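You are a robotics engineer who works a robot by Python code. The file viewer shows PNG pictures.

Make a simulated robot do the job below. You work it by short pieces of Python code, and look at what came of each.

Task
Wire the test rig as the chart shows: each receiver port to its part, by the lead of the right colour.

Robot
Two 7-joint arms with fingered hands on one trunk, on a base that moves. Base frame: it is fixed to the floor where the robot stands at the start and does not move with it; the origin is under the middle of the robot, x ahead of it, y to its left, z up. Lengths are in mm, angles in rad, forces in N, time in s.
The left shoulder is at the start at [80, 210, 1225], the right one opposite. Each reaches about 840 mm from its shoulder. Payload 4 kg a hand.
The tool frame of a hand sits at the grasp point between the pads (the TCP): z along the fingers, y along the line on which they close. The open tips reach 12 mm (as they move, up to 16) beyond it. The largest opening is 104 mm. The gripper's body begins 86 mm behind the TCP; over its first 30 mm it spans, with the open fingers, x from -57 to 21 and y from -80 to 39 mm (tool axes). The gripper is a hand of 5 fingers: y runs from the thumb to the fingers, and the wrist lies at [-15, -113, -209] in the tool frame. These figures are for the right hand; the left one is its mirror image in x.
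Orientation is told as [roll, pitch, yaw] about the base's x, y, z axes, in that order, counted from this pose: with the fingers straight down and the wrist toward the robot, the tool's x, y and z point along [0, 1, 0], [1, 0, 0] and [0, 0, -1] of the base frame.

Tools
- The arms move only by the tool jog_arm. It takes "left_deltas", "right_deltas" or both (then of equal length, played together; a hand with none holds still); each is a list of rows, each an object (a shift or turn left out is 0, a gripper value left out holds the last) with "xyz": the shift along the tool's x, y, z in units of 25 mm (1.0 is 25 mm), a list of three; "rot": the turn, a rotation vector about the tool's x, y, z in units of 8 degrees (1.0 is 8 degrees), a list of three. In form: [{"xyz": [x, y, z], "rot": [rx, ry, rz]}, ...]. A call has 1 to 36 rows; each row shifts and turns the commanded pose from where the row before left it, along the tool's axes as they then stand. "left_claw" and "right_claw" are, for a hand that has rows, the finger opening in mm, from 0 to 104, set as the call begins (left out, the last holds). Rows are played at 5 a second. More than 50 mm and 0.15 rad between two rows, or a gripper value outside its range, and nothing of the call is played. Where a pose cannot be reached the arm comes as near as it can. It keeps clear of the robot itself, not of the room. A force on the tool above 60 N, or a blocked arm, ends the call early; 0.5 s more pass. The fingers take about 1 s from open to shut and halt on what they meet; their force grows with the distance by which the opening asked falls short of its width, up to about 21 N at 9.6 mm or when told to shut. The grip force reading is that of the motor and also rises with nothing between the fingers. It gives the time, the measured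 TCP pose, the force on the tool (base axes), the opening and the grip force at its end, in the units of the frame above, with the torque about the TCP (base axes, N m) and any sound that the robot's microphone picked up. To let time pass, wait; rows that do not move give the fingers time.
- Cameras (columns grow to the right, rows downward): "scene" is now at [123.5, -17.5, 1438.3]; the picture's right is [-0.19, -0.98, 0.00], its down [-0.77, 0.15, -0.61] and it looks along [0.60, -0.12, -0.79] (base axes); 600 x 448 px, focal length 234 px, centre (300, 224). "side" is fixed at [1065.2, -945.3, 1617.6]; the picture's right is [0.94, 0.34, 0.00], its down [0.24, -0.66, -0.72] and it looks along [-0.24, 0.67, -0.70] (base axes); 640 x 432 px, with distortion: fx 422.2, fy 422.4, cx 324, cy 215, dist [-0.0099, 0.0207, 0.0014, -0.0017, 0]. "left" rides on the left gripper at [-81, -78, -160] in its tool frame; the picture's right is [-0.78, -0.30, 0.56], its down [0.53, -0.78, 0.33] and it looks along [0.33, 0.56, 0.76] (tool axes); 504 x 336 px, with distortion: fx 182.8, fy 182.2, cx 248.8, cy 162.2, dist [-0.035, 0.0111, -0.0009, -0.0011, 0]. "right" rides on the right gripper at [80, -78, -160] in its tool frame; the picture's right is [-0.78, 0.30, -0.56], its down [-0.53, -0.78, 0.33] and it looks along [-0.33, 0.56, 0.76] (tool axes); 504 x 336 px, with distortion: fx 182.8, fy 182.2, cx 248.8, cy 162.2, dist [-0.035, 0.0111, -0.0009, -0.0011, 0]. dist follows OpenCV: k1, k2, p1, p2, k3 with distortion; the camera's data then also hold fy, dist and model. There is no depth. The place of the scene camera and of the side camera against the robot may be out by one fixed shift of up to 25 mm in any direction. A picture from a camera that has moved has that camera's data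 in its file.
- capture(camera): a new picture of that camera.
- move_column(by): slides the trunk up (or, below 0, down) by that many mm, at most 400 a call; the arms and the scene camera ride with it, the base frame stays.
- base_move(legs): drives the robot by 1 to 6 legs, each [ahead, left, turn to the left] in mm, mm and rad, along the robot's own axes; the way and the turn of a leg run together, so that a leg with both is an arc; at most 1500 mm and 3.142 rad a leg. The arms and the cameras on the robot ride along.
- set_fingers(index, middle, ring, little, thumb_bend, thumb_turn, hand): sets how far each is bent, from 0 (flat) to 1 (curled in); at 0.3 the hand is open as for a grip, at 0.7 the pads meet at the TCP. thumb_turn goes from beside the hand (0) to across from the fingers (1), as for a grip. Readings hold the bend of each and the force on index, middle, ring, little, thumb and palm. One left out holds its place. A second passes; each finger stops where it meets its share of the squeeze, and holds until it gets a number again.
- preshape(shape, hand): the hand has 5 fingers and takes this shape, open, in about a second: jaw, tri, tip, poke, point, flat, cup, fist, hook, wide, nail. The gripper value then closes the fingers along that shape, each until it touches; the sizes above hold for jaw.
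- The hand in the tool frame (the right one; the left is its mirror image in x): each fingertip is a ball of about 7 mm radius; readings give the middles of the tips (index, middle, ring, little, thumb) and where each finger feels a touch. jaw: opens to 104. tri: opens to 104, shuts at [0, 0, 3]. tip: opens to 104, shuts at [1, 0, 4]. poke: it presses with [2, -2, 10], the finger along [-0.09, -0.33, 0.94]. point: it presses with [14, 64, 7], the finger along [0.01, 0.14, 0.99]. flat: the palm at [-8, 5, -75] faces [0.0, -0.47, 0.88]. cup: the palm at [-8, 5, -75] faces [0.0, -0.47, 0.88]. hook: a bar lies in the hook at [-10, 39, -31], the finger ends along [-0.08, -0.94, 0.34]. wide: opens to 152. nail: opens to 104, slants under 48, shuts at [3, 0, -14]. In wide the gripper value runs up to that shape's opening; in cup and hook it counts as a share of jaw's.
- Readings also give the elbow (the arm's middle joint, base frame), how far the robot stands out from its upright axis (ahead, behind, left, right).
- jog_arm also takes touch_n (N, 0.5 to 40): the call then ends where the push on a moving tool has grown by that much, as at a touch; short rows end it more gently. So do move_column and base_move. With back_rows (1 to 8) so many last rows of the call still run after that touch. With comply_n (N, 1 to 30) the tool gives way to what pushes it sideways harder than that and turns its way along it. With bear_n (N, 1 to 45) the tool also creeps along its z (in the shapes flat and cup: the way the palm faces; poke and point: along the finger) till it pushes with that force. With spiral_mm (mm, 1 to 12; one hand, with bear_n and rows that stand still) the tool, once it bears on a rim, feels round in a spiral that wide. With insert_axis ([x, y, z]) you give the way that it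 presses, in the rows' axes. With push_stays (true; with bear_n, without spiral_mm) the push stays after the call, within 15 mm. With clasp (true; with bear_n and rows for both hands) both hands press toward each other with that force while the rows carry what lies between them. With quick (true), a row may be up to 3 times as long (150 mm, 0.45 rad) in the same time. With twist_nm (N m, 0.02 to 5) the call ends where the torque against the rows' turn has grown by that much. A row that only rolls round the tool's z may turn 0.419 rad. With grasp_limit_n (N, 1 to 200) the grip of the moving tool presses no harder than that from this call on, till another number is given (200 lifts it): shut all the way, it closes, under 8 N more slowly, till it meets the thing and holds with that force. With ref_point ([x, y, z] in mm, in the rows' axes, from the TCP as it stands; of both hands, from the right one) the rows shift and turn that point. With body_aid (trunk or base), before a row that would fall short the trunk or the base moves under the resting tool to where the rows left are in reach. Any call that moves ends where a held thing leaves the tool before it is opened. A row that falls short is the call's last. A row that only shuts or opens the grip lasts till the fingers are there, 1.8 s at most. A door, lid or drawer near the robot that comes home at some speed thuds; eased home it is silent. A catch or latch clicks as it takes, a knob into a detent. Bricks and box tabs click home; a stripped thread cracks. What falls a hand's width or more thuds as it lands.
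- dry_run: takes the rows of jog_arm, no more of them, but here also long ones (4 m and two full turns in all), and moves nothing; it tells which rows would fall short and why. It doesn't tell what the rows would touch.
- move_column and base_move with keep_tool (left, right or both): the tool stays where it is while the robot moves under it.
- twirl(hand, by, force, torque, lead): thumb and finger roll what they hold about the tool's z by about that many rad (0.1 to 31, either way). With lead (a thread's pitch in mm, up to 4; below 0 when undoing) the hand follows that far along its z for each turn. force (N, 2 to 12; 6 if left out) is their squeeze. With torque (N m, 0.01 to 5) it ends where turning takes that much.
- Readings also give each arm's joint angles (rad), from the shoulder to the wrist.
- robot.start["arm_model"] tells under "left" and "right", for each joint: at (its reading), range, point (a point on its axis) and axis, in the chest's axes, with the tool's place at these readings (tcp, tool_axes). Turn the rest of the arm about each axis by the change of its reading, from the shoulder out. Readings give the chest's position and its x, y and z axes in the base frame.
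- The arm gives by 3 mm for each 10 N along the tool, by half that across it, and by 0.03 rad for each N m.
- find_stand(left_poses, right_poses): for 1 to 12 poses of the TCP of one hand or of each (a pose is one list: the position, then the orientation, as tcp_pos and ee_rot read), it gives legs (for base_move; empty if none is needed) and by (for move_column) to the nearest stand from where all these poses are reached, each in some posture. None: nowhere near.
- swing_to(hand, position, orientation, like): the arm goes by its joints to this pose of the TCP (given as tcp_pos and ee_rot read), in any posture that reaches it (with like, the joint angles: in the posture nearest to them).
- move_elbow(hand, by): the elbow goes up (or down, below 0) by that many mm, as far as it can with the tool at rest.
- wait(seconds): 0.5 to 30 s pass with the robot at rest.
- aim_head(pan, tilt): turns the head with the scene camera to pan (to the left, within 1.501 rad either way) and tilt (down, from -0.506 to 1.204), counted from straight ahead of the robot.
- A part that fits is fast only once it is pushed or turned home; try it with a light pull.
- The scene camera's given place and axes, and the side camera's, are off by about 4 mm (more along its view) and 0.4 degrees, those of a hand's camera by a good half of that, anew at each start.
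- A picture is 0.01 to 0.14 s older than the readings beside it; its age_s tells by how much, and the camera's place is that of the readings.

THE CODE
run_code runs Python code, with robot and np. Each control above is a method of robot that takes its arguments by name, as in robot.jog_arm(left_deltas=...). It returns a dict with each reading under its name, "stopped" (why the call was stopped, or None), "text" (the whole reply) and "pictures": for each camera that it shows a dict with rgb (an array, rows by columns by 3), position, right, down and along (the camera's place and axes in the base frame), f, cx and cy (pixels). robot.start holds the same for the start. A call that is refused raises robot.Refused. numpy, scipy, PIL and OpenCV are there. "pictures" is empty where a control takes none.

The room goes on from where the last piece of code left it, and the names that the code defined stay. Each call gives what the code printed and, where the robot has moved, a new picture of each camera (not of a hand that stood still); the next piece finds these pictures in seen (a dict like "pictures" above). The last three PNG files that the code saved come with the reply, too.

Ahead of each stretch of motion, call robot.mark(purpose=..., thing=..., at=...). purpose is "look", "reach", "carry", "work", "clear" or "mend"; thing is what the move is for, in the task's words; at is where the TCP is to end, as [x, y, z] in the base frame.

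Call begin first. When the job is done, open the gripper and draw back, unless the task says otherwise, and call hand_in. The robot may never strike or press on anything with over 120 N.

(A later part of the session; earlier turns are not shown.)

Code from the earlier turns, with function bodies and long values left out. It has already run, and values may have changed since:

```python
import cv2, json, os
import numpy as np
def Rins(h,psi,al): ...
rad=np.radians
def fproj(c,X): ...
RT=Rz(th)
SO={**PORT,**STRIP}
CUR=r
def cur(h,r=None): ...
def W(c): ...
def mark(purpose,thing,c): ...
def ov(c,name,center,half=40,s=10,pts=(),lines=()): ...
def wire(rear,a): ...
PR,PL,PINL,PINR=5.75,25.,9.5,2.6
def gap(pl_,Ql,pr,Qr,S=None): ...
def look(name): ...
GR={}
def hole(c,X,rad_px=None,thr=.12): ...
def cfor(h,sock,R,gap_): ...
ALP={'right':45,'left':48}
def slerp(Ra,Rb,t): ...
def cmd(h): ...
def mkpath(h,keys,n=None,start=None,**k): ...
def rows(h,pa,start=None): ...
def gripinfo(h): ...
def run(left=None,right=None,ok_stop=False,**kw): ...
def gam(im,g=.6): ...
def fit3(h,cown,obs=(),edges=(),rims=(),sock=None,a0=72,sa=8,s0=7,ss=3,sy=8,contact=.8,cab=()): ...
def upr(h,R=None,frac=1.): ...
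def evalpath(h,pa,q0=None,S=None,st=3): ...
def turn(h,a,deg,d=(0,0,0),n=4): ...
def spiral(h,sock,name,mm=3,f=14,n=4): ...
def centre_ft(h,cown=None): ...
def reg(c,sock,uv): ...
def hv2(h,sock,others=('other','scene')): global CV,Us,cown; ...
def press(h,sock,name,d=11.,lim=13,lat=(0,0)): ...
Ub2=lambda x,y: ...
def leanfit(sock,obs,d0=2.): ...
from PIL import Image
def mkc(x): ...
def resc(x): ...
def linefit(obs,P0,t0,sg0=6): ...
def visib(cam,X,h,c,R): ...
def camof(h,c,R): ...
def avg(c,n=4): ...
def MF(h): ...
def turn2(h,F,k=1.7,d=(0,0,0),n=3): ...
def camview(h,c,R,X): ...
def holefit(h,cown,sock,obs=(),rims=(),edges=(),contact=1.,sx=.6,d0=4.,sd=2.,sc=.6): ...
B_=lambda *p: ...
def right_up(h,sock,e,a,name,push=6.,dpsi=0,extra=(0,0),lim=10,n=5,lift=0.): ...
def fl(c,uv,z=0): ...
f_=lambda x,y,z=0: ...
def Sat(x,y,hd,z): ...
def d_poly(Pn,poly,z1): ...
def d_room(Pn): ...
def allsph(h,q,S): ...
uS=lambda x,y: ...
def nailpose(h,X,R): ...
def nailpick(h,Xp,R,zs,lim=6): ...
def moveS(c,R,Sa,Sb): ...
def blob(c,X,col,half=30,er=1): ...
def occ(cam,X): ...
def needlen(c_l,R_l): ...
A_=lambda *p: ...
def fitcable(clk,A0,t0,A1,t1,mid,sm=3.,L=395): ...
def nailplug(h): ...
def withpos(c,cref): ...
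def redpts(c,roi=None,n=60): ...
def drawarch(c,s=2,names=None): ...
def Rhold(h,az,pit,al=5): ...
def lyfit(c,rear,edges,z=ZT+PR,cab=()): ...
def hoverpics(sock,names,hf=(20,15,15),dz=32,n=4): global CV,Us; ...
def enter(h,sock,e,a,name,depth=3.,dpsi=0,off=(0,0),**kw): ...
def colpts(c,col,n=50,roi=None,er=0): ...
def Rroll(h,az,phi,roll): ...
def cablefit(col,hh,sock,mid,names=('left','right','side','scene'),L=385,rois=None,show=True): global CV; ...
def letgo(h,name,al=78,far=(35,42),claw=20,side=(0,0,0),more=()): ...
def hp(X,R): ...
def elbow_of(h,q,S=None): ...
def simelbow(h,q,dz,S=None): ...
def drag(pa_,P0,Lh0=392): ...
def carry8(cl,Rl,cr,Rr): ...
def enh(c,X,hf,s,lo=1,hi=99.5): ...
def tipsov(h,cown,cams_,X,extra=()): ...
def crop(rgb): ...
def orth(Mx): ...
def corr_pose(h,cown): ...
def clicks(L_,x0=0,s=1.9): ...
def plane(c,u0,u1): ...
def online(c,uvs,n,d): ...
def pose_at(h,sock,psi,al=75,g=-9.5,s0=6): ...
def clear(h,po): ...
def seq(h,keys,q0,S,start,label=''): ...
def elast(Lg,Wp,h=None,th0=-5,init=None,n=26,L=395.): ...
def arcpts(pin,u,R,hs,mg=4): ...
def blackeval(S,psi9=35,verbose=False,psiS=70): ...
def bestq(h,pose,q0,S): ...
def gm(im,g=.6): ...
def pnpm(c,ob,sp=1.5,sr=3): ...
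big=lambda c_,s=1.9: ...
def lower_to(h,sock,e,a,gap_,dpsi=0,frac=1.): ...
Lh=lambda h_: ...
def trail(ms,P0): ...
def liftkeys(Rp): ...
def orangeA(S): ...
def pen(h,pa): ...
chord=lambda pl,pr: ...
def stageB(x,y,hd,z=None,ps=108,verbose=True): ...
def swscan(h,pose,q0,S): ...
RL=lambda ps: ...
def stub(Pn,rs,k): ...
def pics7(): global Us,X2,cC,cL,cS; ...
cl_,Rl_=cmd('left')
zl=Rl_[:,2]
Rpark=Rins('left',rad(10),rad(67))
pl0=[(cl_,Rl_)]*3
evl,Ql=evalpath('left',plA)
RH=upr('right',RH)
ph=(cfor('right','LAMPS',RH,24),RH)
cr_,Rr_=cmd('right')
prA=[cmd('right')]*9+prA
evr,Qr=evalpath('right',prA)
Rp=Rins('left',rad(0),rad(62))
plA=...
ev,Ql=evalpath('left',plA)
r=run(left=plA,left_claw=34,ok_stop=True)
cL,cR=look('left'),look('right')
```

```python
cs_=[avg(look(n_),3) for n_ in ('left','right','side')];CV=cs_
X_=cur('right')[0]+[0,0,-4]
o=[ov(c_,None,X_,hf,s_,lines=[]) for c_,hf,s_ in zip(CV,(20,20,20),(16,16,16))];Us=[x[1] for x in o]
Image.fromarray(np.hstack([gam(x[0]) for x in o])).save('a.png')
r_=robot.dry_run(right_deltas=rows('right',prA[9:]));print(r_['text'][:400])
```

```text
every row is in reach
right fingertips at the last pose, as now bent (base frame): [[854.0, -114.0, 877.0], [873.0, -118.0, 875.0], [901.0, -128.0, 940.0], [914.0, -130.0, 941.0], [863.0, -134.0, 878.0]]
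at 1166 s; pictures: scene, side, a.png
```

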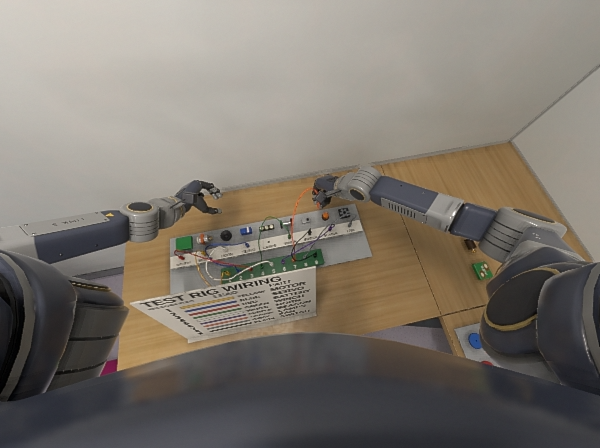

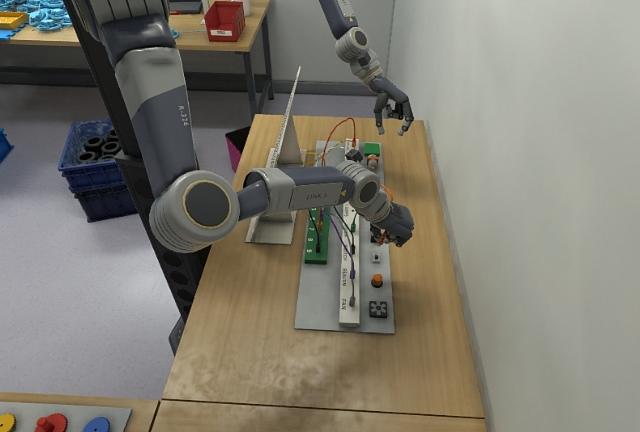

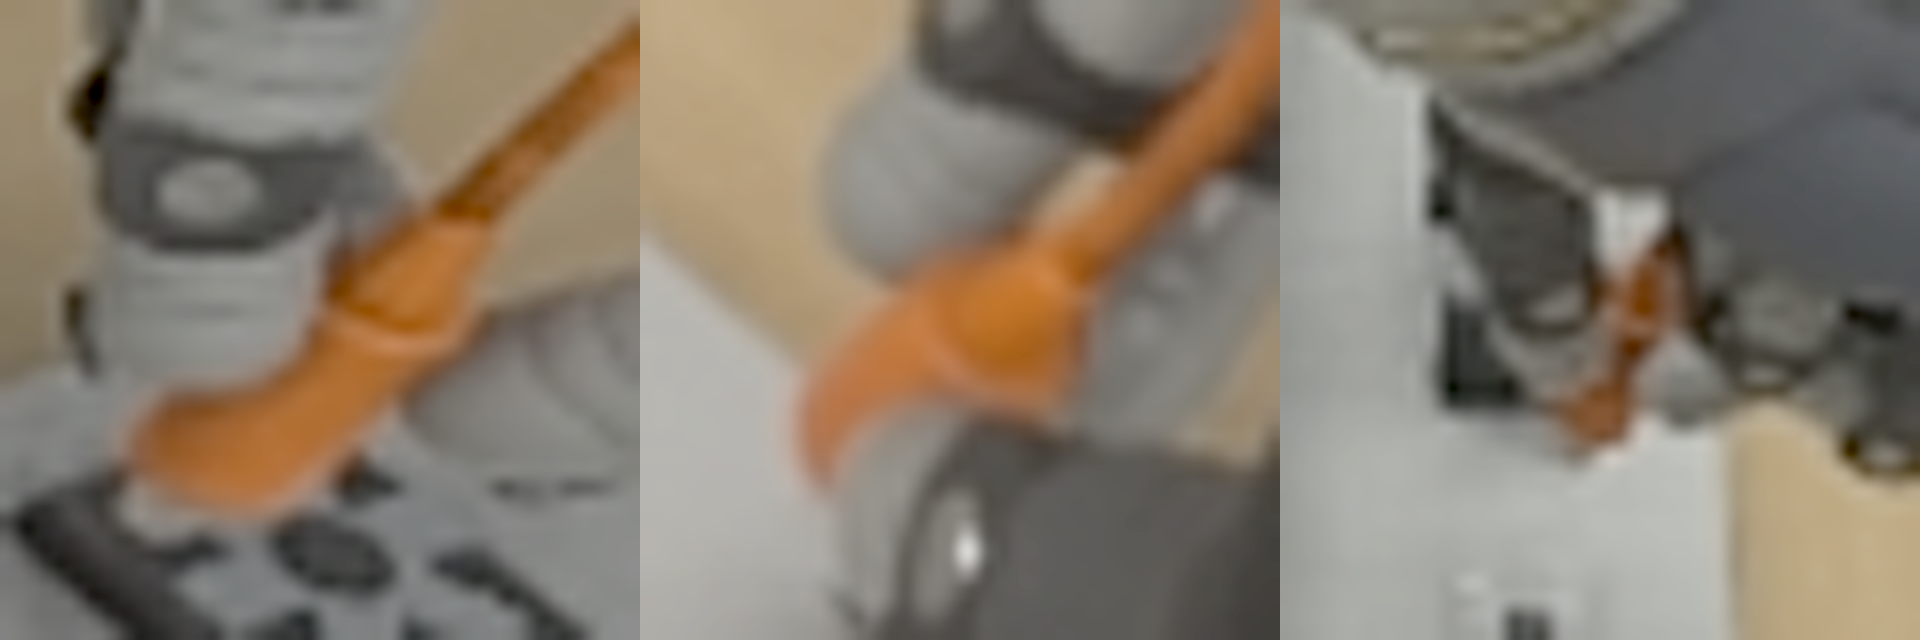

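```python
e,a=fit3('right',CV[1],obs=[(CV[1],Us[1](365,335),0,.5),(CV[2],Us[2](363-10,305-4),0,.8),(CV[2],Us[2](315-10,425),PL,.8),(CV[0],Us[0](398,315),0,1.),(CV[0],Us[0](215,460),PL,1.),(CV[0],Us[0](142,515),PL+PINL,1.)],edges=[(CV[1],Us[1](195,345),.5),(CV[1],Us[1](255,280),.5)],rims=[(CV[1],Us[1](160,435),PL,.5)],a0=77,s0=6,contact=1.5)
RH=upr('right',Rins('right',rad(70),rad(ALP['right'])))
ph=(cfor('right','LAMPS',RH,22),RH);cr_,Rr_=cmd('right')
prA=mkpath('right',[(np.array([862,-480,955.]),slerp(Rr_,RH,.45)),(ph[0]+[18,-25,62],slerp(Rr_,RH,.88)),(ph[0]+[2,-3,20],RH),ph],v=16)
evr,Qr=evalpath('right',prA);print(evr,len(prA),ph[0])
print({k:np.array(v).round(0).tolist() for k,v in pen('right',prA).items() if min(v)<20})
```

```text
right alpha 78.7 ay 0.7 s 3.1 rear(tool) [ 0.8 -0.2  0.4] a [-0.09 -0.03 -1.  ] tip-hole  sd [0.7 0.7 0.7] 
  res [-0.7 -1.9 -0.9  0.4  0.2  0.3  1.  -0.6 -0.5  0.3 -0.3  0.3  0.1  1.2 -0.2  1.5  0.3 -0.4 -1.   0.2  0.1]
{'j2': 0.98, 'jm': 0.67, 'q6': 0.56, 'arm': 107, 'body': 91, 'hcl': 72, 'err': 0.0, 'dq': 0.1} 19 [ 791.49 -366.68  876.44]
{'green': [124.0, 115.0, 104.0, 92.0, 82.0, 71.0, 59.0, 46.0, 32.0, 18.0, 12.0, 19.0, 30.0, 37.0, 42.0, 40.0, 29.0, 22.0, 20.0]}
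at 1166 s; pictures: none, as the robot has not moved
```

```python
prA=mkpath('right',[(np.array([858,-480,962.]),slerp(Rr_,RH,.45)),(ph[0]+[16,-22,68],slerp(Rr_,RH,.88)),(ph[0]+[2,-3,20],RH),ph],v=16)
evr,Qr=evalpath('right',prA);print(evr,min(pen('right',prA)['green']))
mark('carry','orange lead to LAMPS',ph[0])
r=run(right=prA);gripinfo('right')
CV=[avg(look(n_),3) for n_ in ('left','right','scene')]
X_=SO['LAMPS']+[0,0,28]
o=[ov(c_,None,X_,hf,s_) for c_,hf,s_ in zip(CV,(26,26,20),(12,12,16))];Us=[x[1] for x in o]
Image.fromarray(np.hstack([cv2.copyMakeBorder(gam(x[0]),0,640-x[0].shape[0],0,640-x[0].shape[1],0) for x in o])).save('a.png')
```

```text
{'j2': 0.99, 'jm': 0.66, 'q6': 0.57, 'arm': 107, 'body': 91, 'hcl': 72, 'err': 0.0, 'dq': 0.11} 19.839223410102093
right c [ 791.8 -366.8  876.7] sw 94 jm 0.86 armcl 105 F [-0.1  0.3  0.1] w 1.9 ff [5.2, 4.6]
  err {'right': [0.3, -0.1, 0.2]}
  tips [[10.2, 9.3, 4.9], [-8.8, 5.4, 3.5], [0.2, -11.2, 3.4]] touch [[5.6, 5.3, 3.6], [-3.9, 4.0, 6.5], None, None, [1.4, -4.8, 4.0]] [5.2, 1.7, 0.0, 0.1, 4.6, 0.0]
at 1171 s; pictures: scene, right, side, a.png
```

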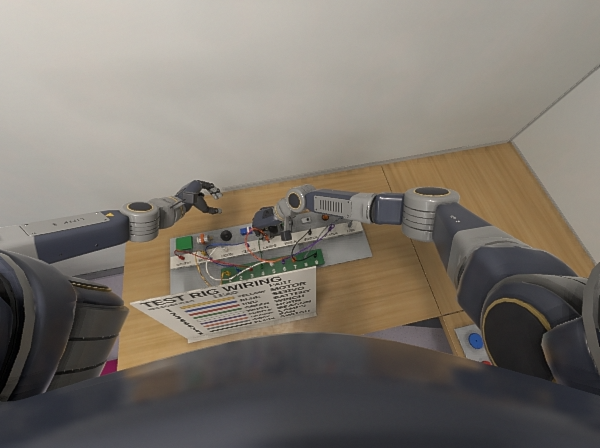

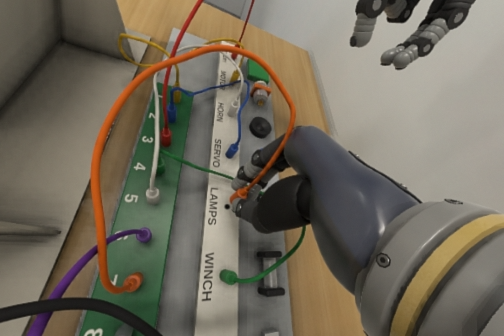

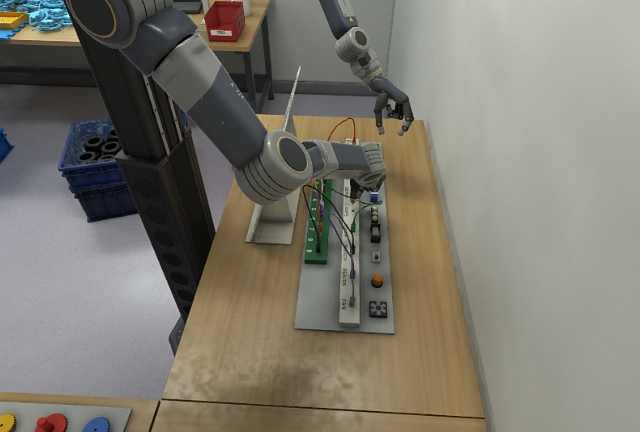

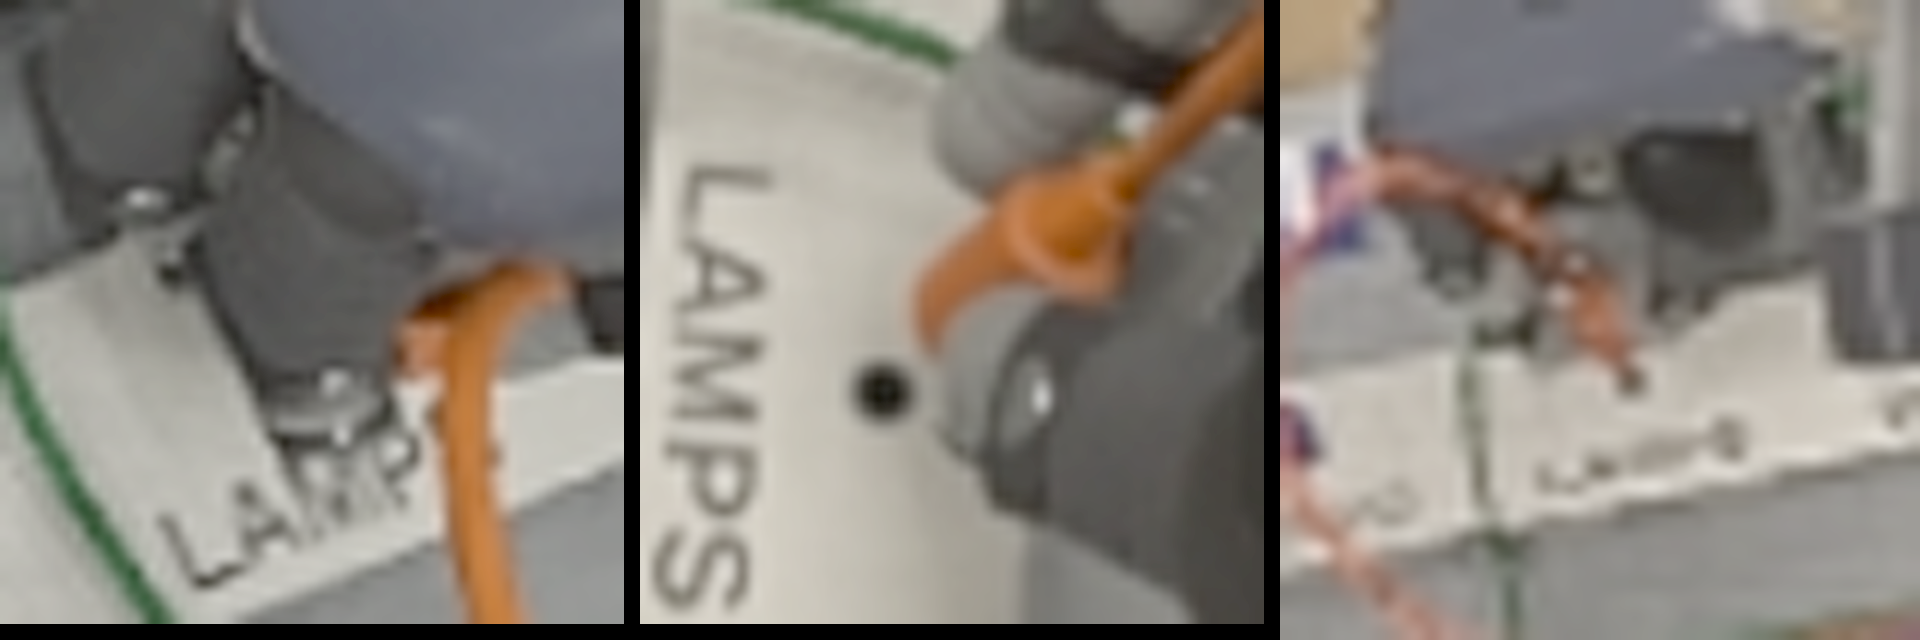

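```python
print(hole(CV[1],SO['LAMPS']),Us[1](244,392),fproj(CV[1],RT@SO['LAMPS']))
uvh=np.array(Us[1](244,392))
cown=reg(CV[1],'LAMPS',uvh)
GR0=tuple(x.copy() for x in GR['right'])
cc_,Rr_=corr_pose('right',cown);e0,a0_=cc_+Rr_@GR0[0],Rr_@GR0[1];print('from earlier fit: tip-hole',(e0+a0_*(PL+PINL)-SO['LAMPS']).round(1),a0_.round(3))
csc=reg(CV[2],'LAMPS',np.array(Us[2](351,381)))
L_=wire(e0,a0_)
o=[ov(c_,None,e0+a0_*14,hf,s_,lines=L_,pts=[SO['LAMPS']]) for c_,hf,s_ in zip((CV[0],cown,csc),(16,20,10),(20,16,32))]
o2=[ov(c_,None,e0+a0_*14,hf,s_) for c_,hf,s_ in zip((CV[0],cown,csc),(16,20,10),(20,16,32))];Us2=[x[1] for x in o2]
Image.fromarray(np.vstack([np.hstack([gam(x[0]) for x in o2]),np.hstack([gam(x[0]) for x in o])])).save('a.png')
```

```text
None (226.875, 206.20833333333334) [226.59 205.86]
reg shift [-0.4  0.4 -0. ]
from earlier fit: tip-hole [-0.7  1.8 20.8] [-0. -0. -1.]
reg shift [-0.1 -0.5 -0.1]
at 1171 s; pictures: a.png
```

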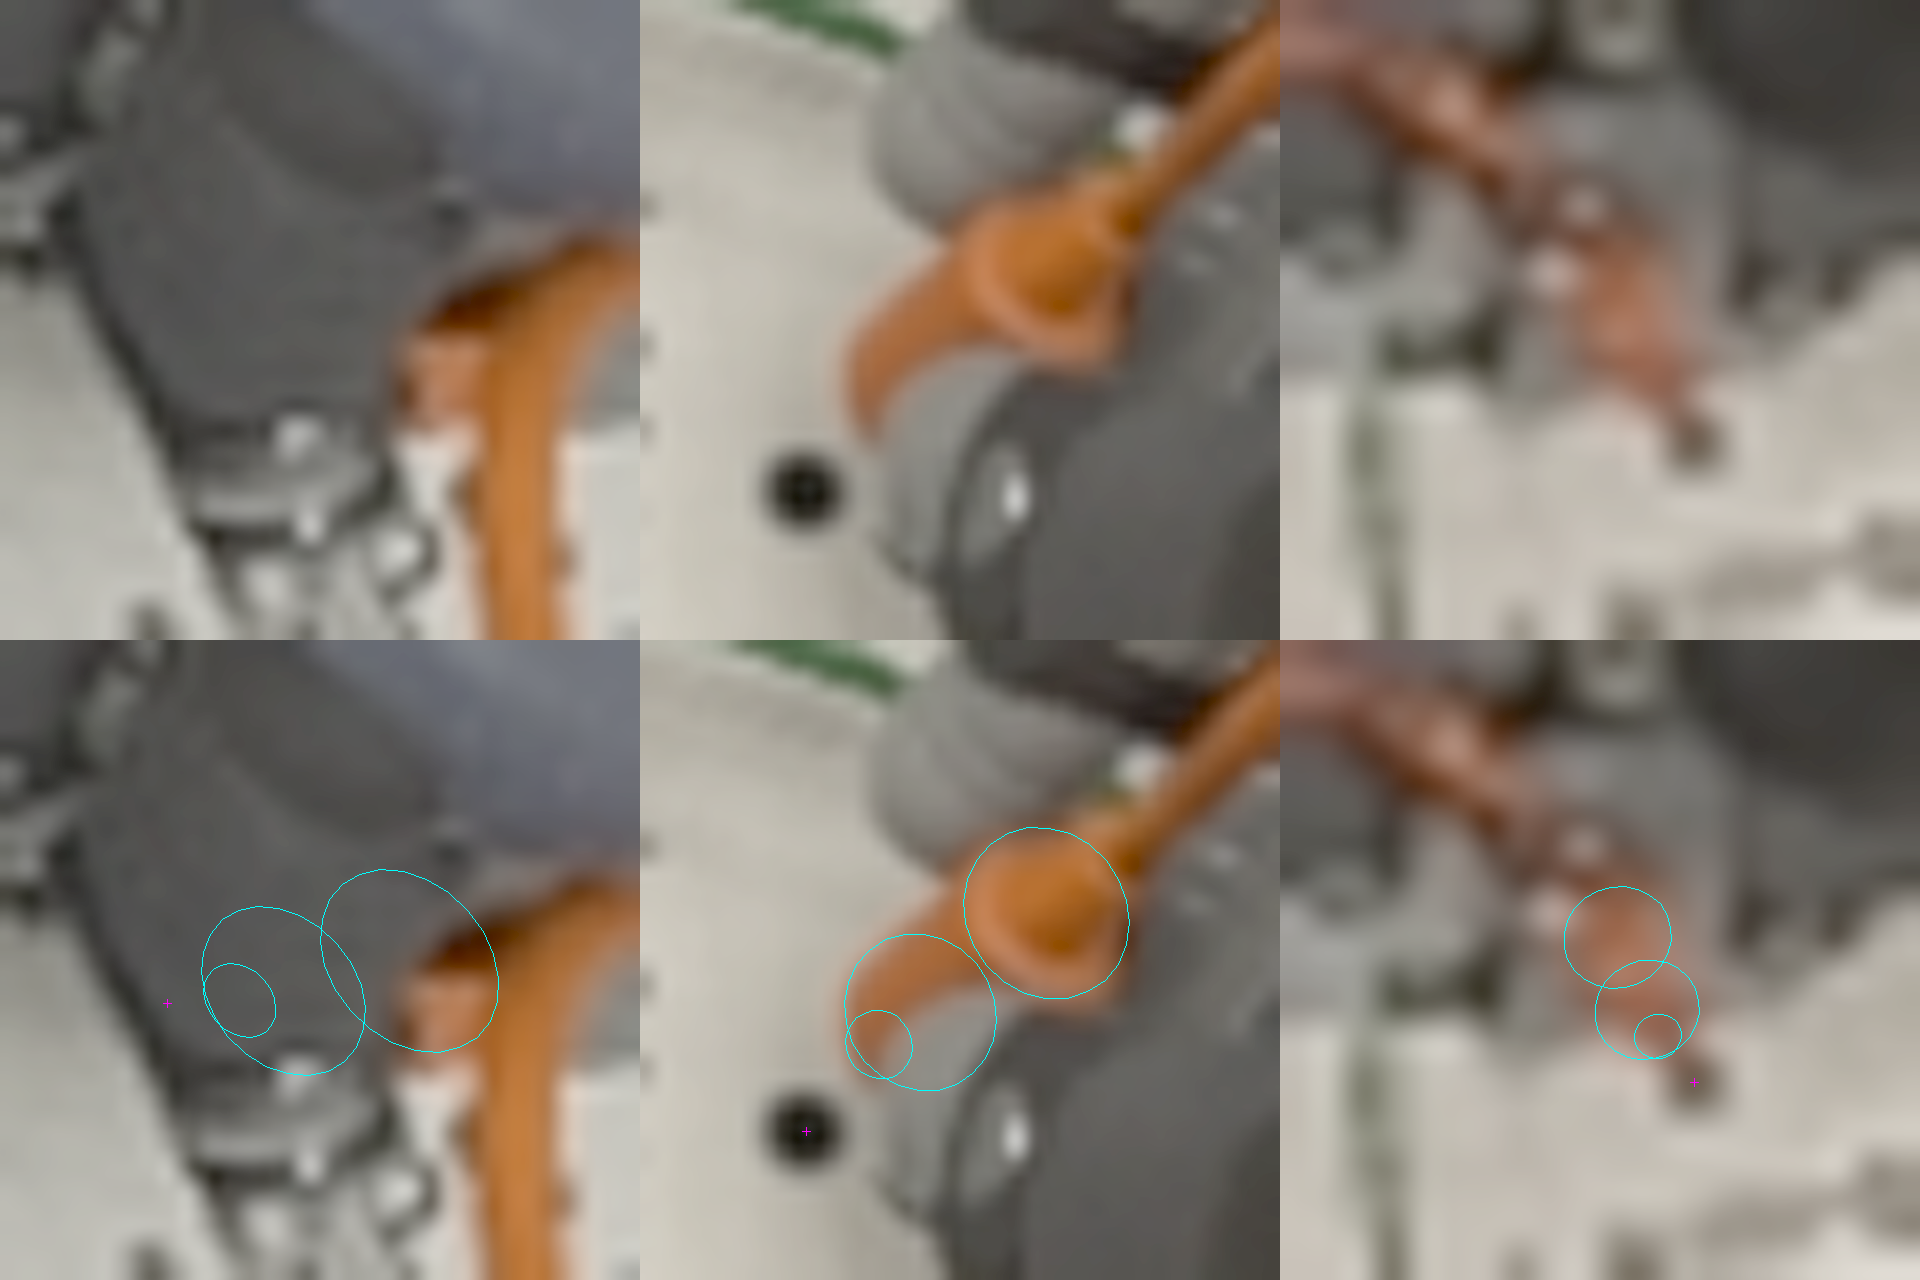

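```python
e,a=fit3('right',cown,obs=[(cown,Us2[1](412,278),0,.4),(csc,Us2[2](340,297),0,.4),(csc,Us2[2](368,370),PL,.4)],edges=[(cown,Us2[1](260,288),.4),(cown,Us2[1](300,245),.4)],rims=[(cown,Us2[1](203,378),PL,.4),(cown,Us2[1](222,432),PL,.4),(cown,Us2[1](330,300),0,.5)],a0=78.7,sa=3,sy=3,s0=3.5,ss=1.2,contact=1.5,sock='LAMPS')
print(cur('right')[0],cmd('right')[0],corr_pose('right',cown)[0])
```

```text
right alpha 79.1 ay -0.3 s 3.1 rear(tool) [ 0.6 -0.3  0.4] a [-0.02 -0.01 -1.  ] tip-hole [-1.   1.1 20.8] sd [0.6 0.7 1. ] 
  res [-0.6 -0.6 -0.1 -0.1  0.3  0.  -0.2  0.7 -0.3  0.4  0.2  1.7  0.1 -0.4 -0.3  0.1 -0.1]
[ 791.82 -366.81  876.67] [ 791.65 -366.75  876.55] [ 790.89 -364.89  875.26]
at 1171 s; pictures: none, as the robot has not moved
```

```python
r,F_,d_=enter('right','LAMPS',e,a,'orange',depth=4.5);gripinfo('right')
CV=[avg(look(n_),3) for n_ in ('left','right','scene')]
cown=dict(CV[1]);cown['position']=np.array(CV[1]['position'])+RT@np.array([-.4,.4,0]);csc2=dict(CV[2]);csc2['position']=csc['position']
Lw=wire(SO['LAMPS']+[0,0,PL+PINL-4.5],np.array([0,0,-1.]))
X_=SO['LAMPS']+[0,0,16]
o=[ov(c_,None,X_,hf,s_,lines=Lw,pts=[SO['LAMPS']]) for c_,hf,s_ in zip((CV[0],cown,csc2),(16,20,10),(20,16,32))]
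o2=[ov(c_,None,X_,hf,s_) for c_,hf,s_ in zip((CV[0],cown,csc2),(16,20,10),(20,16,32))];Us2=[x[1] for x in o2]
Image.fromarray(np.vstack([np.hstack([gam(x[0]) for x in o2]),np.hstack([gam(x[0]) for x in o])])).save('a.png')
```

```text
enter: stopped  depth 4.4 F [2.2 0.8 1.7] MF [0.94 0.78 1.55] [5.7, 3.3, 0.0, 0.1, 4.4, 0.0] hcl 69 
  tips [[8.9, 8.0, 4.0], [-8.4, 6.6, 4.3], [-0.1, -12.0, 1.9]] touch [[6.1, 4.1, 4.0], [-3.6, 4.2, 9.0], None, None, [0.8, -6.5, 3.2]] [5.7, 3.3, 0.0, 0.1, 4.4, 0.0]
at 1175 s; pictures: scene, right, side, a.png
```

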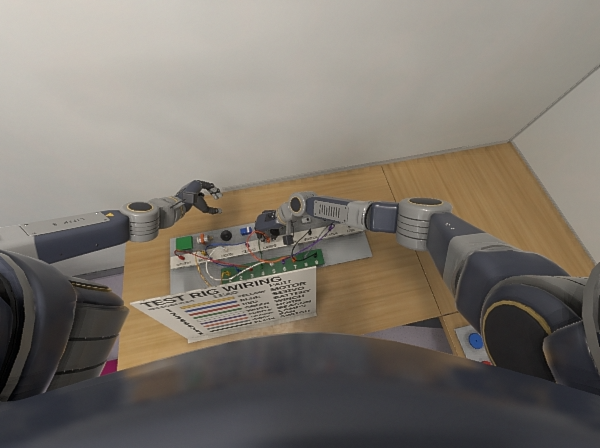

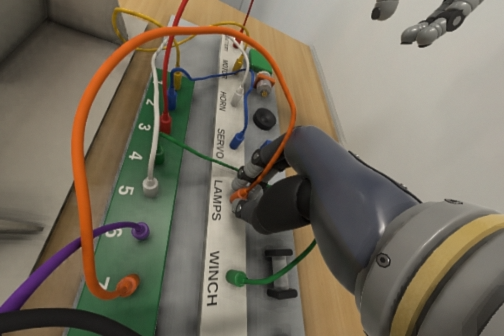

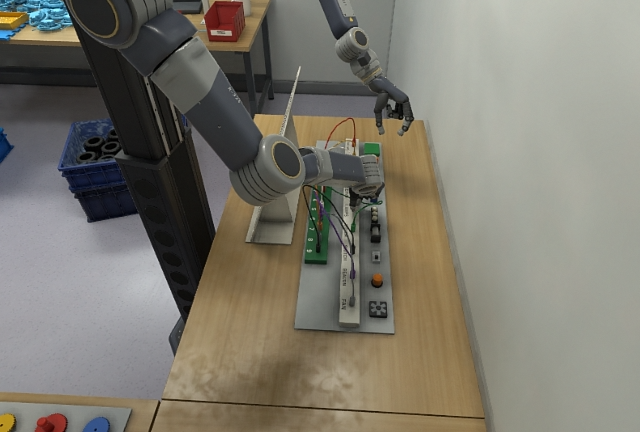

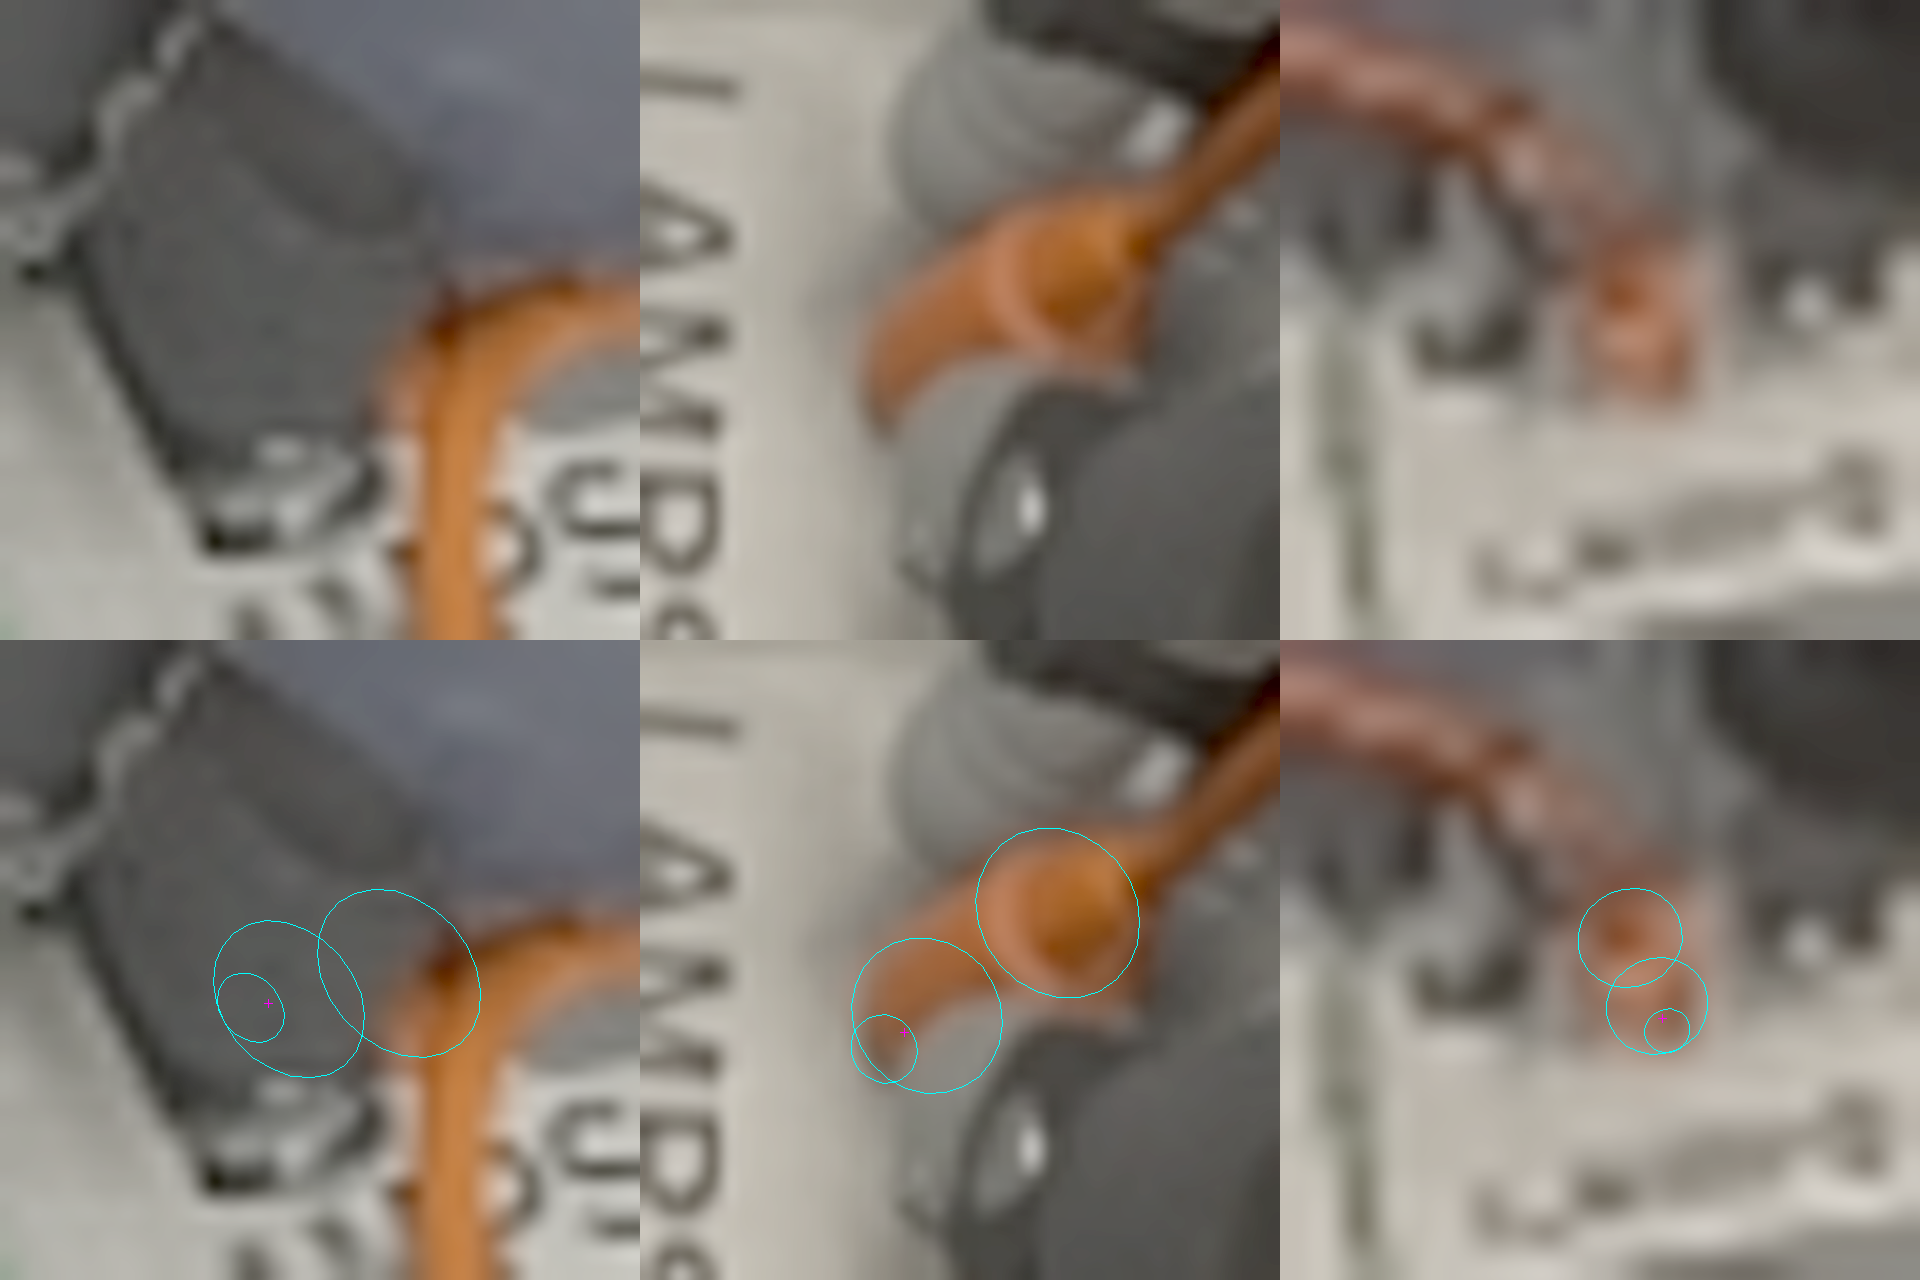

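```python
e,a=holefit('right',cown,'LAMPS',obs=[(cown,Us2[1](432,282),0,.4),(csc2,Us2[2](352,295),0,.5),(csc2,Us2[2](368,362),PL,.5)],rims=[(cown,Us2[1](221,368),PL,.4),(cown,Us2[1](240,428),PL,.5),(cown,Us2[1](352,295),0,.5)],edges=[(cown,Us2[1](270,283),.4),(cown,Us2[1](320,240),.4)],contact=1.5,d0=3,sd=.8)
print(cur('right')[0]-SO['LAMPS'],cmd('right')[0]-SO['LAMPS'],corr_pose('right',cown)[0]-SO['LAMPS'])
```

```text
tip-hole [-0.1  0.2 -2.9] rear-hole [ 0.2 -0.9 31.6] lean 1.8 camoff [-0.1  0.1  0.1] s 3.8 alpha 80 ay 1 sd [0.48 0.5  0.73 0.02 0.02] 
 res [-0.5 -0.9  0.2 -0.3  0.5 -0.  -0.6  0.5 -0.3  0.3  0.9  1.6 -0.   0.4 -0.2  0.4  0.1 -0.1  0.1  0.1]
[ 1.18 -1.47 28.41] [ 0.44 -1.39 28.2 ] [-0.27  0.01 27.81]
at 1175 s; pictures: none, as the robot has not moved
```

```python
ok=right_up('right','LAMPS',e,a,'orange',push=9.5,extra=(-.15,-.4),lim=11,n=2);gripinfo('right')
CV=[avg(look(n_),3) for n_ in ('left','right','scene')]
cown=dict(CV[1]);cown['position']=np.array(CV[1]['position'])+RT@np.array([-.4,.4,0]);csc2=dict(CV[2]);csc2['position']=csc['position']
Lw=wire(SO['LAMPS']+[0,0,PL],np.array([0,0,-1.]))[:2]
X_=SO['LAMPS']+[0,0,14]
o=[ov(c_,None,X_,hf,s_,lines=Lw,pts=[SO['LAMPS']]) for c_,hf,s_ in zip((CV[0],cown,csc2),(16,20,10),(20,16,32))]
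o2=[ov(c_,None,X_,hf,s_) for c_,hf,s_ in zip((CV[0],cown,csc2),(16,20,10),(20,16,32))];Us2=[x[1] for x in o2]
Image.fromarray(np.vstack([np.hstack([gam(x[0]) for x in o2]),np.hstack([gam(x[0]) for x in o])])).save('a.png')
```

```text
move [-0.4  0.6 -0. ] hcl 67
no snap MF [ 0.73 -0.63  9.57] z 22.8 [13.5, 9.1, 0.0, 0.0, 11.1, 0.1] 
  tips [[10.3, 7.2, 4.1], [-9.2, 5.1, 1.8], [-0.2, -9.7, 1.5]] touch [[7.2, 5.7, 4.0], [-4.2, 2.2, 9.3], None, None, [1.4, -4.6, 3.1]] [13.5, 9.1, 0.0, 0.0, 11.1, 0.1]
at 1178 s; pictures: scene, right, side, a.png
```

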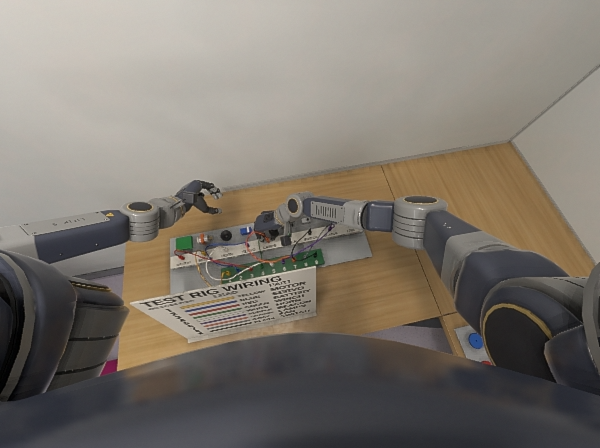

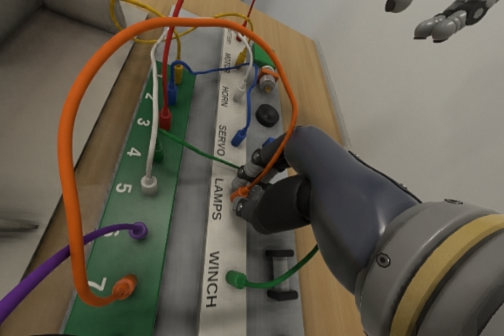

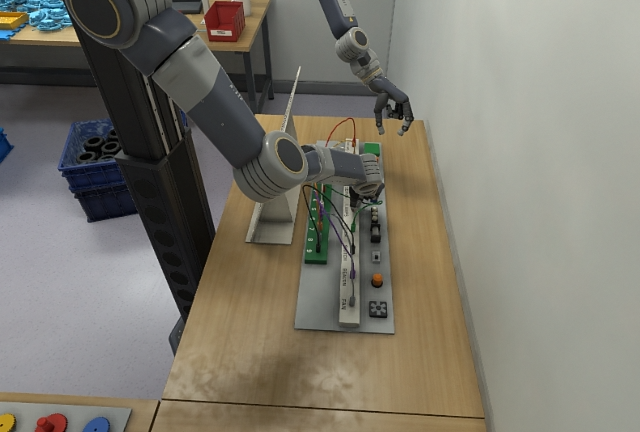

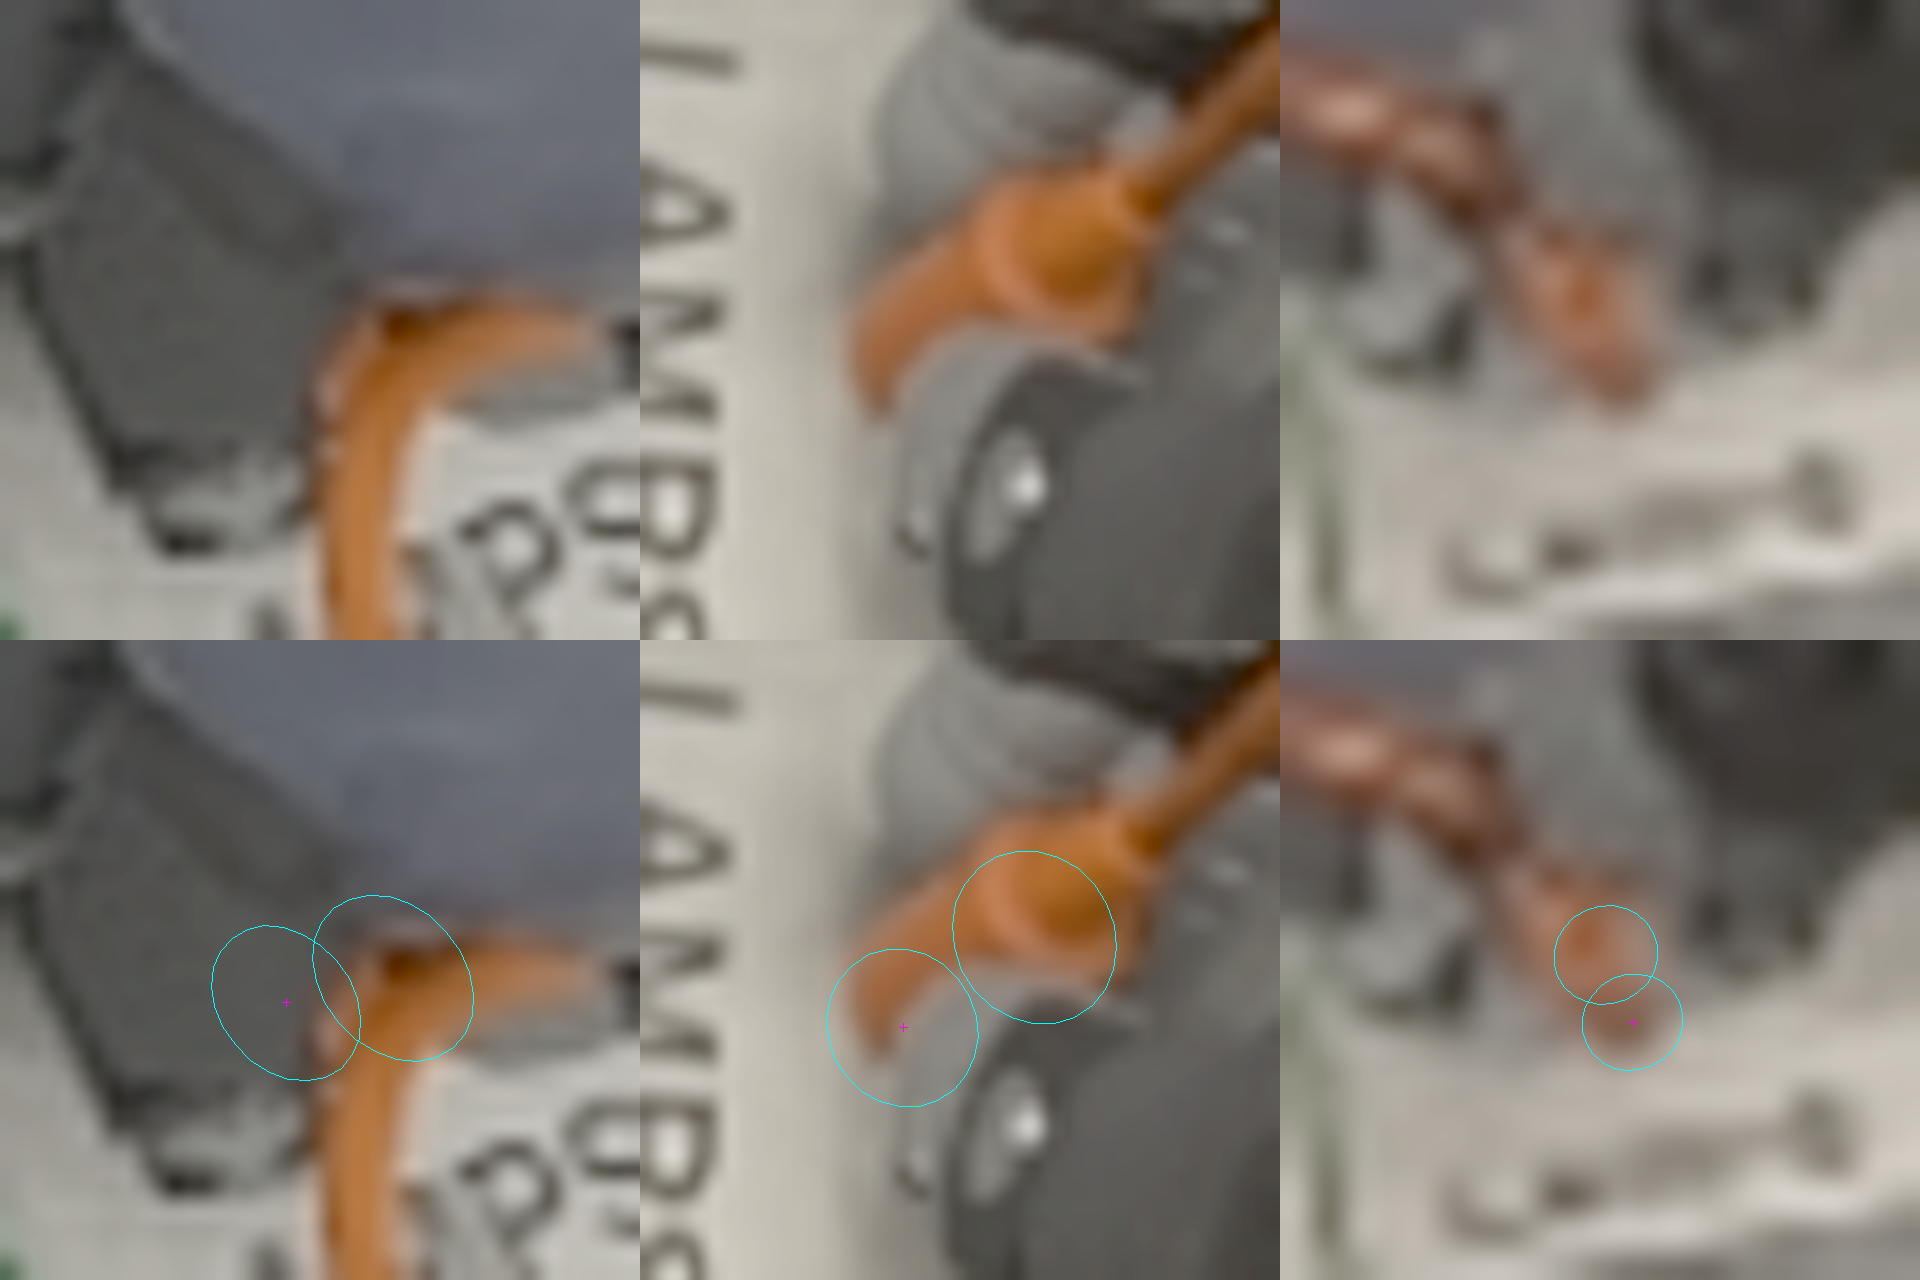

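```python
e,a=holefit('right',cown,'LAMPS',obs=[(cown,Us2[1](417,252),0,.4),(csc2,Us2[2](302,290),0,.5),(csc2,Us2[2](335,367),PL,.5)],rims=[(cown,Us2[1](207,345),PL,.4),(cown,Us2[1](226,405),PL,.5),(cown,Us2[1](333,255),0,.5)],edges=[(cown,Us2[1](255,258),.4),(cown,Us2[1](305,215),.4)],contact=1.5,d0=5.5,sd=1.2)
print(cur('right')[0]-SO['LAMPS'],cmd('right')[0]-SO['LAMPS'],corr_pose('right',cown)[0]-SO['LAMPS'])
# check own-camera registration with neighbouring seated plugs / labels
Lw=sum([wire(SO[k]+[0,0,PL],np.array([0,0,-1.]))[:2] for k in ('SERVO','WINCH',5,6,7)],[])
ims=[ov(cown,None,SO[k]+[0,0,12],16,12,lines=Lw)[0] for k in ('SERVO','WINCH',5,6,7)]
Image.fromarray(gam(np.hstack(ims))).save('a.png')
```

```text
tip-hole [-0.   0.6 -5.2] rear-hole [-0.1  1.7 29.2] lean 1.9 camoff [-0.3  0.5 -0. ] s 6.6 alpha 79 ay -1 sd [0.48 0.51 1.01 0.02 0.02] 
 res [-0.3 -1.3  0.2  1.   0.3  0.3 -0.8 -0.1 -0.   1.   0.7  1.9 -0.3 -0.5 -0.   0.9  0.2 -0.5  0.9 -0.1]
[ 1.55 -0.75 22.79] [ 0.06 -0.83 18.69] [ 0.31  1.72 22.62]
at 1178 s; pictures: a.png
```

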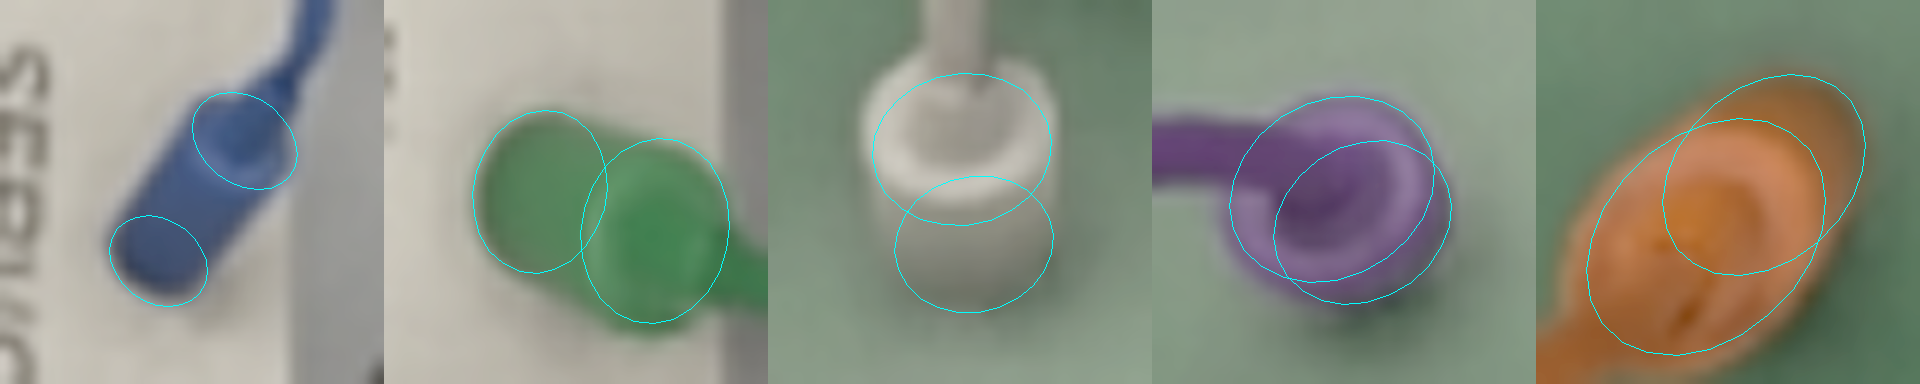

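```python
ok=right_up('right','LAMPS',e,a,'orange',push=2,extra=(0,-.5),lim=11,n=2);gripinfo('right')
def view_l(gapz=0):
    global CV,cown,csc2,Us2
    CV=[avg(look(n_),3) for n_ in ('left','right','scene')]
    cown=dict(CV[1]);cown['position']=np.array(CV[1]['position'])+RT@np.array([-.4,.4,0]);csc2=dict(CV[2]);csc2['position']=csc['position']
    Lw=wire(SO['LAMPS']+[0,0,PL+gapz],np.array([0,0,-1.]))[:2]
    X_=SO['LAMPS']+[0,0,14]
    o=[ov(c_,None,X_,hf,s_,lines=Lw,pts=[SO['LAMPS']]) for c_,hf,s_ in zip((CV[0],cown,csc2),(16,20,10),(20,16,32))]
    o2=[ov(c_,None,X_,hf,s_) for c_,hf,s_ in zip((CV[0],cown,csc2),(16,20,10),(20,16,32))];Us2=[x[1] for x in o2]
    Image.fromarray(np.vstack([np.hstack([gam(x[0]) for x in o2]),np.hstack([gam(x[0]) for x in o])])).save('a.png')
view_l()
```

```text
move [ 0.1 -1.4  0. ] hcl 67
NOTE ['heard: snap']
SNAP MF [0.9  0.55 6.91] z 19.9 [14.2, 9.2, 0.1, 0.0, 10.0, 0.1] 
  tips [[8.7, 8.8, 4.6], [-9.0, 5.1, 3.2], [-0.2, -9.7, 1.5]] touch [[5.9, 5.7, 4.1], [-5.6, 1.9, 9.5], None, None, [0.7, -5.3, 3.0]] [14.2, 9.2, 0.1, 0.0, 10.0, 0.1]
at 1180 s; pictures: scene, side, a.png
```

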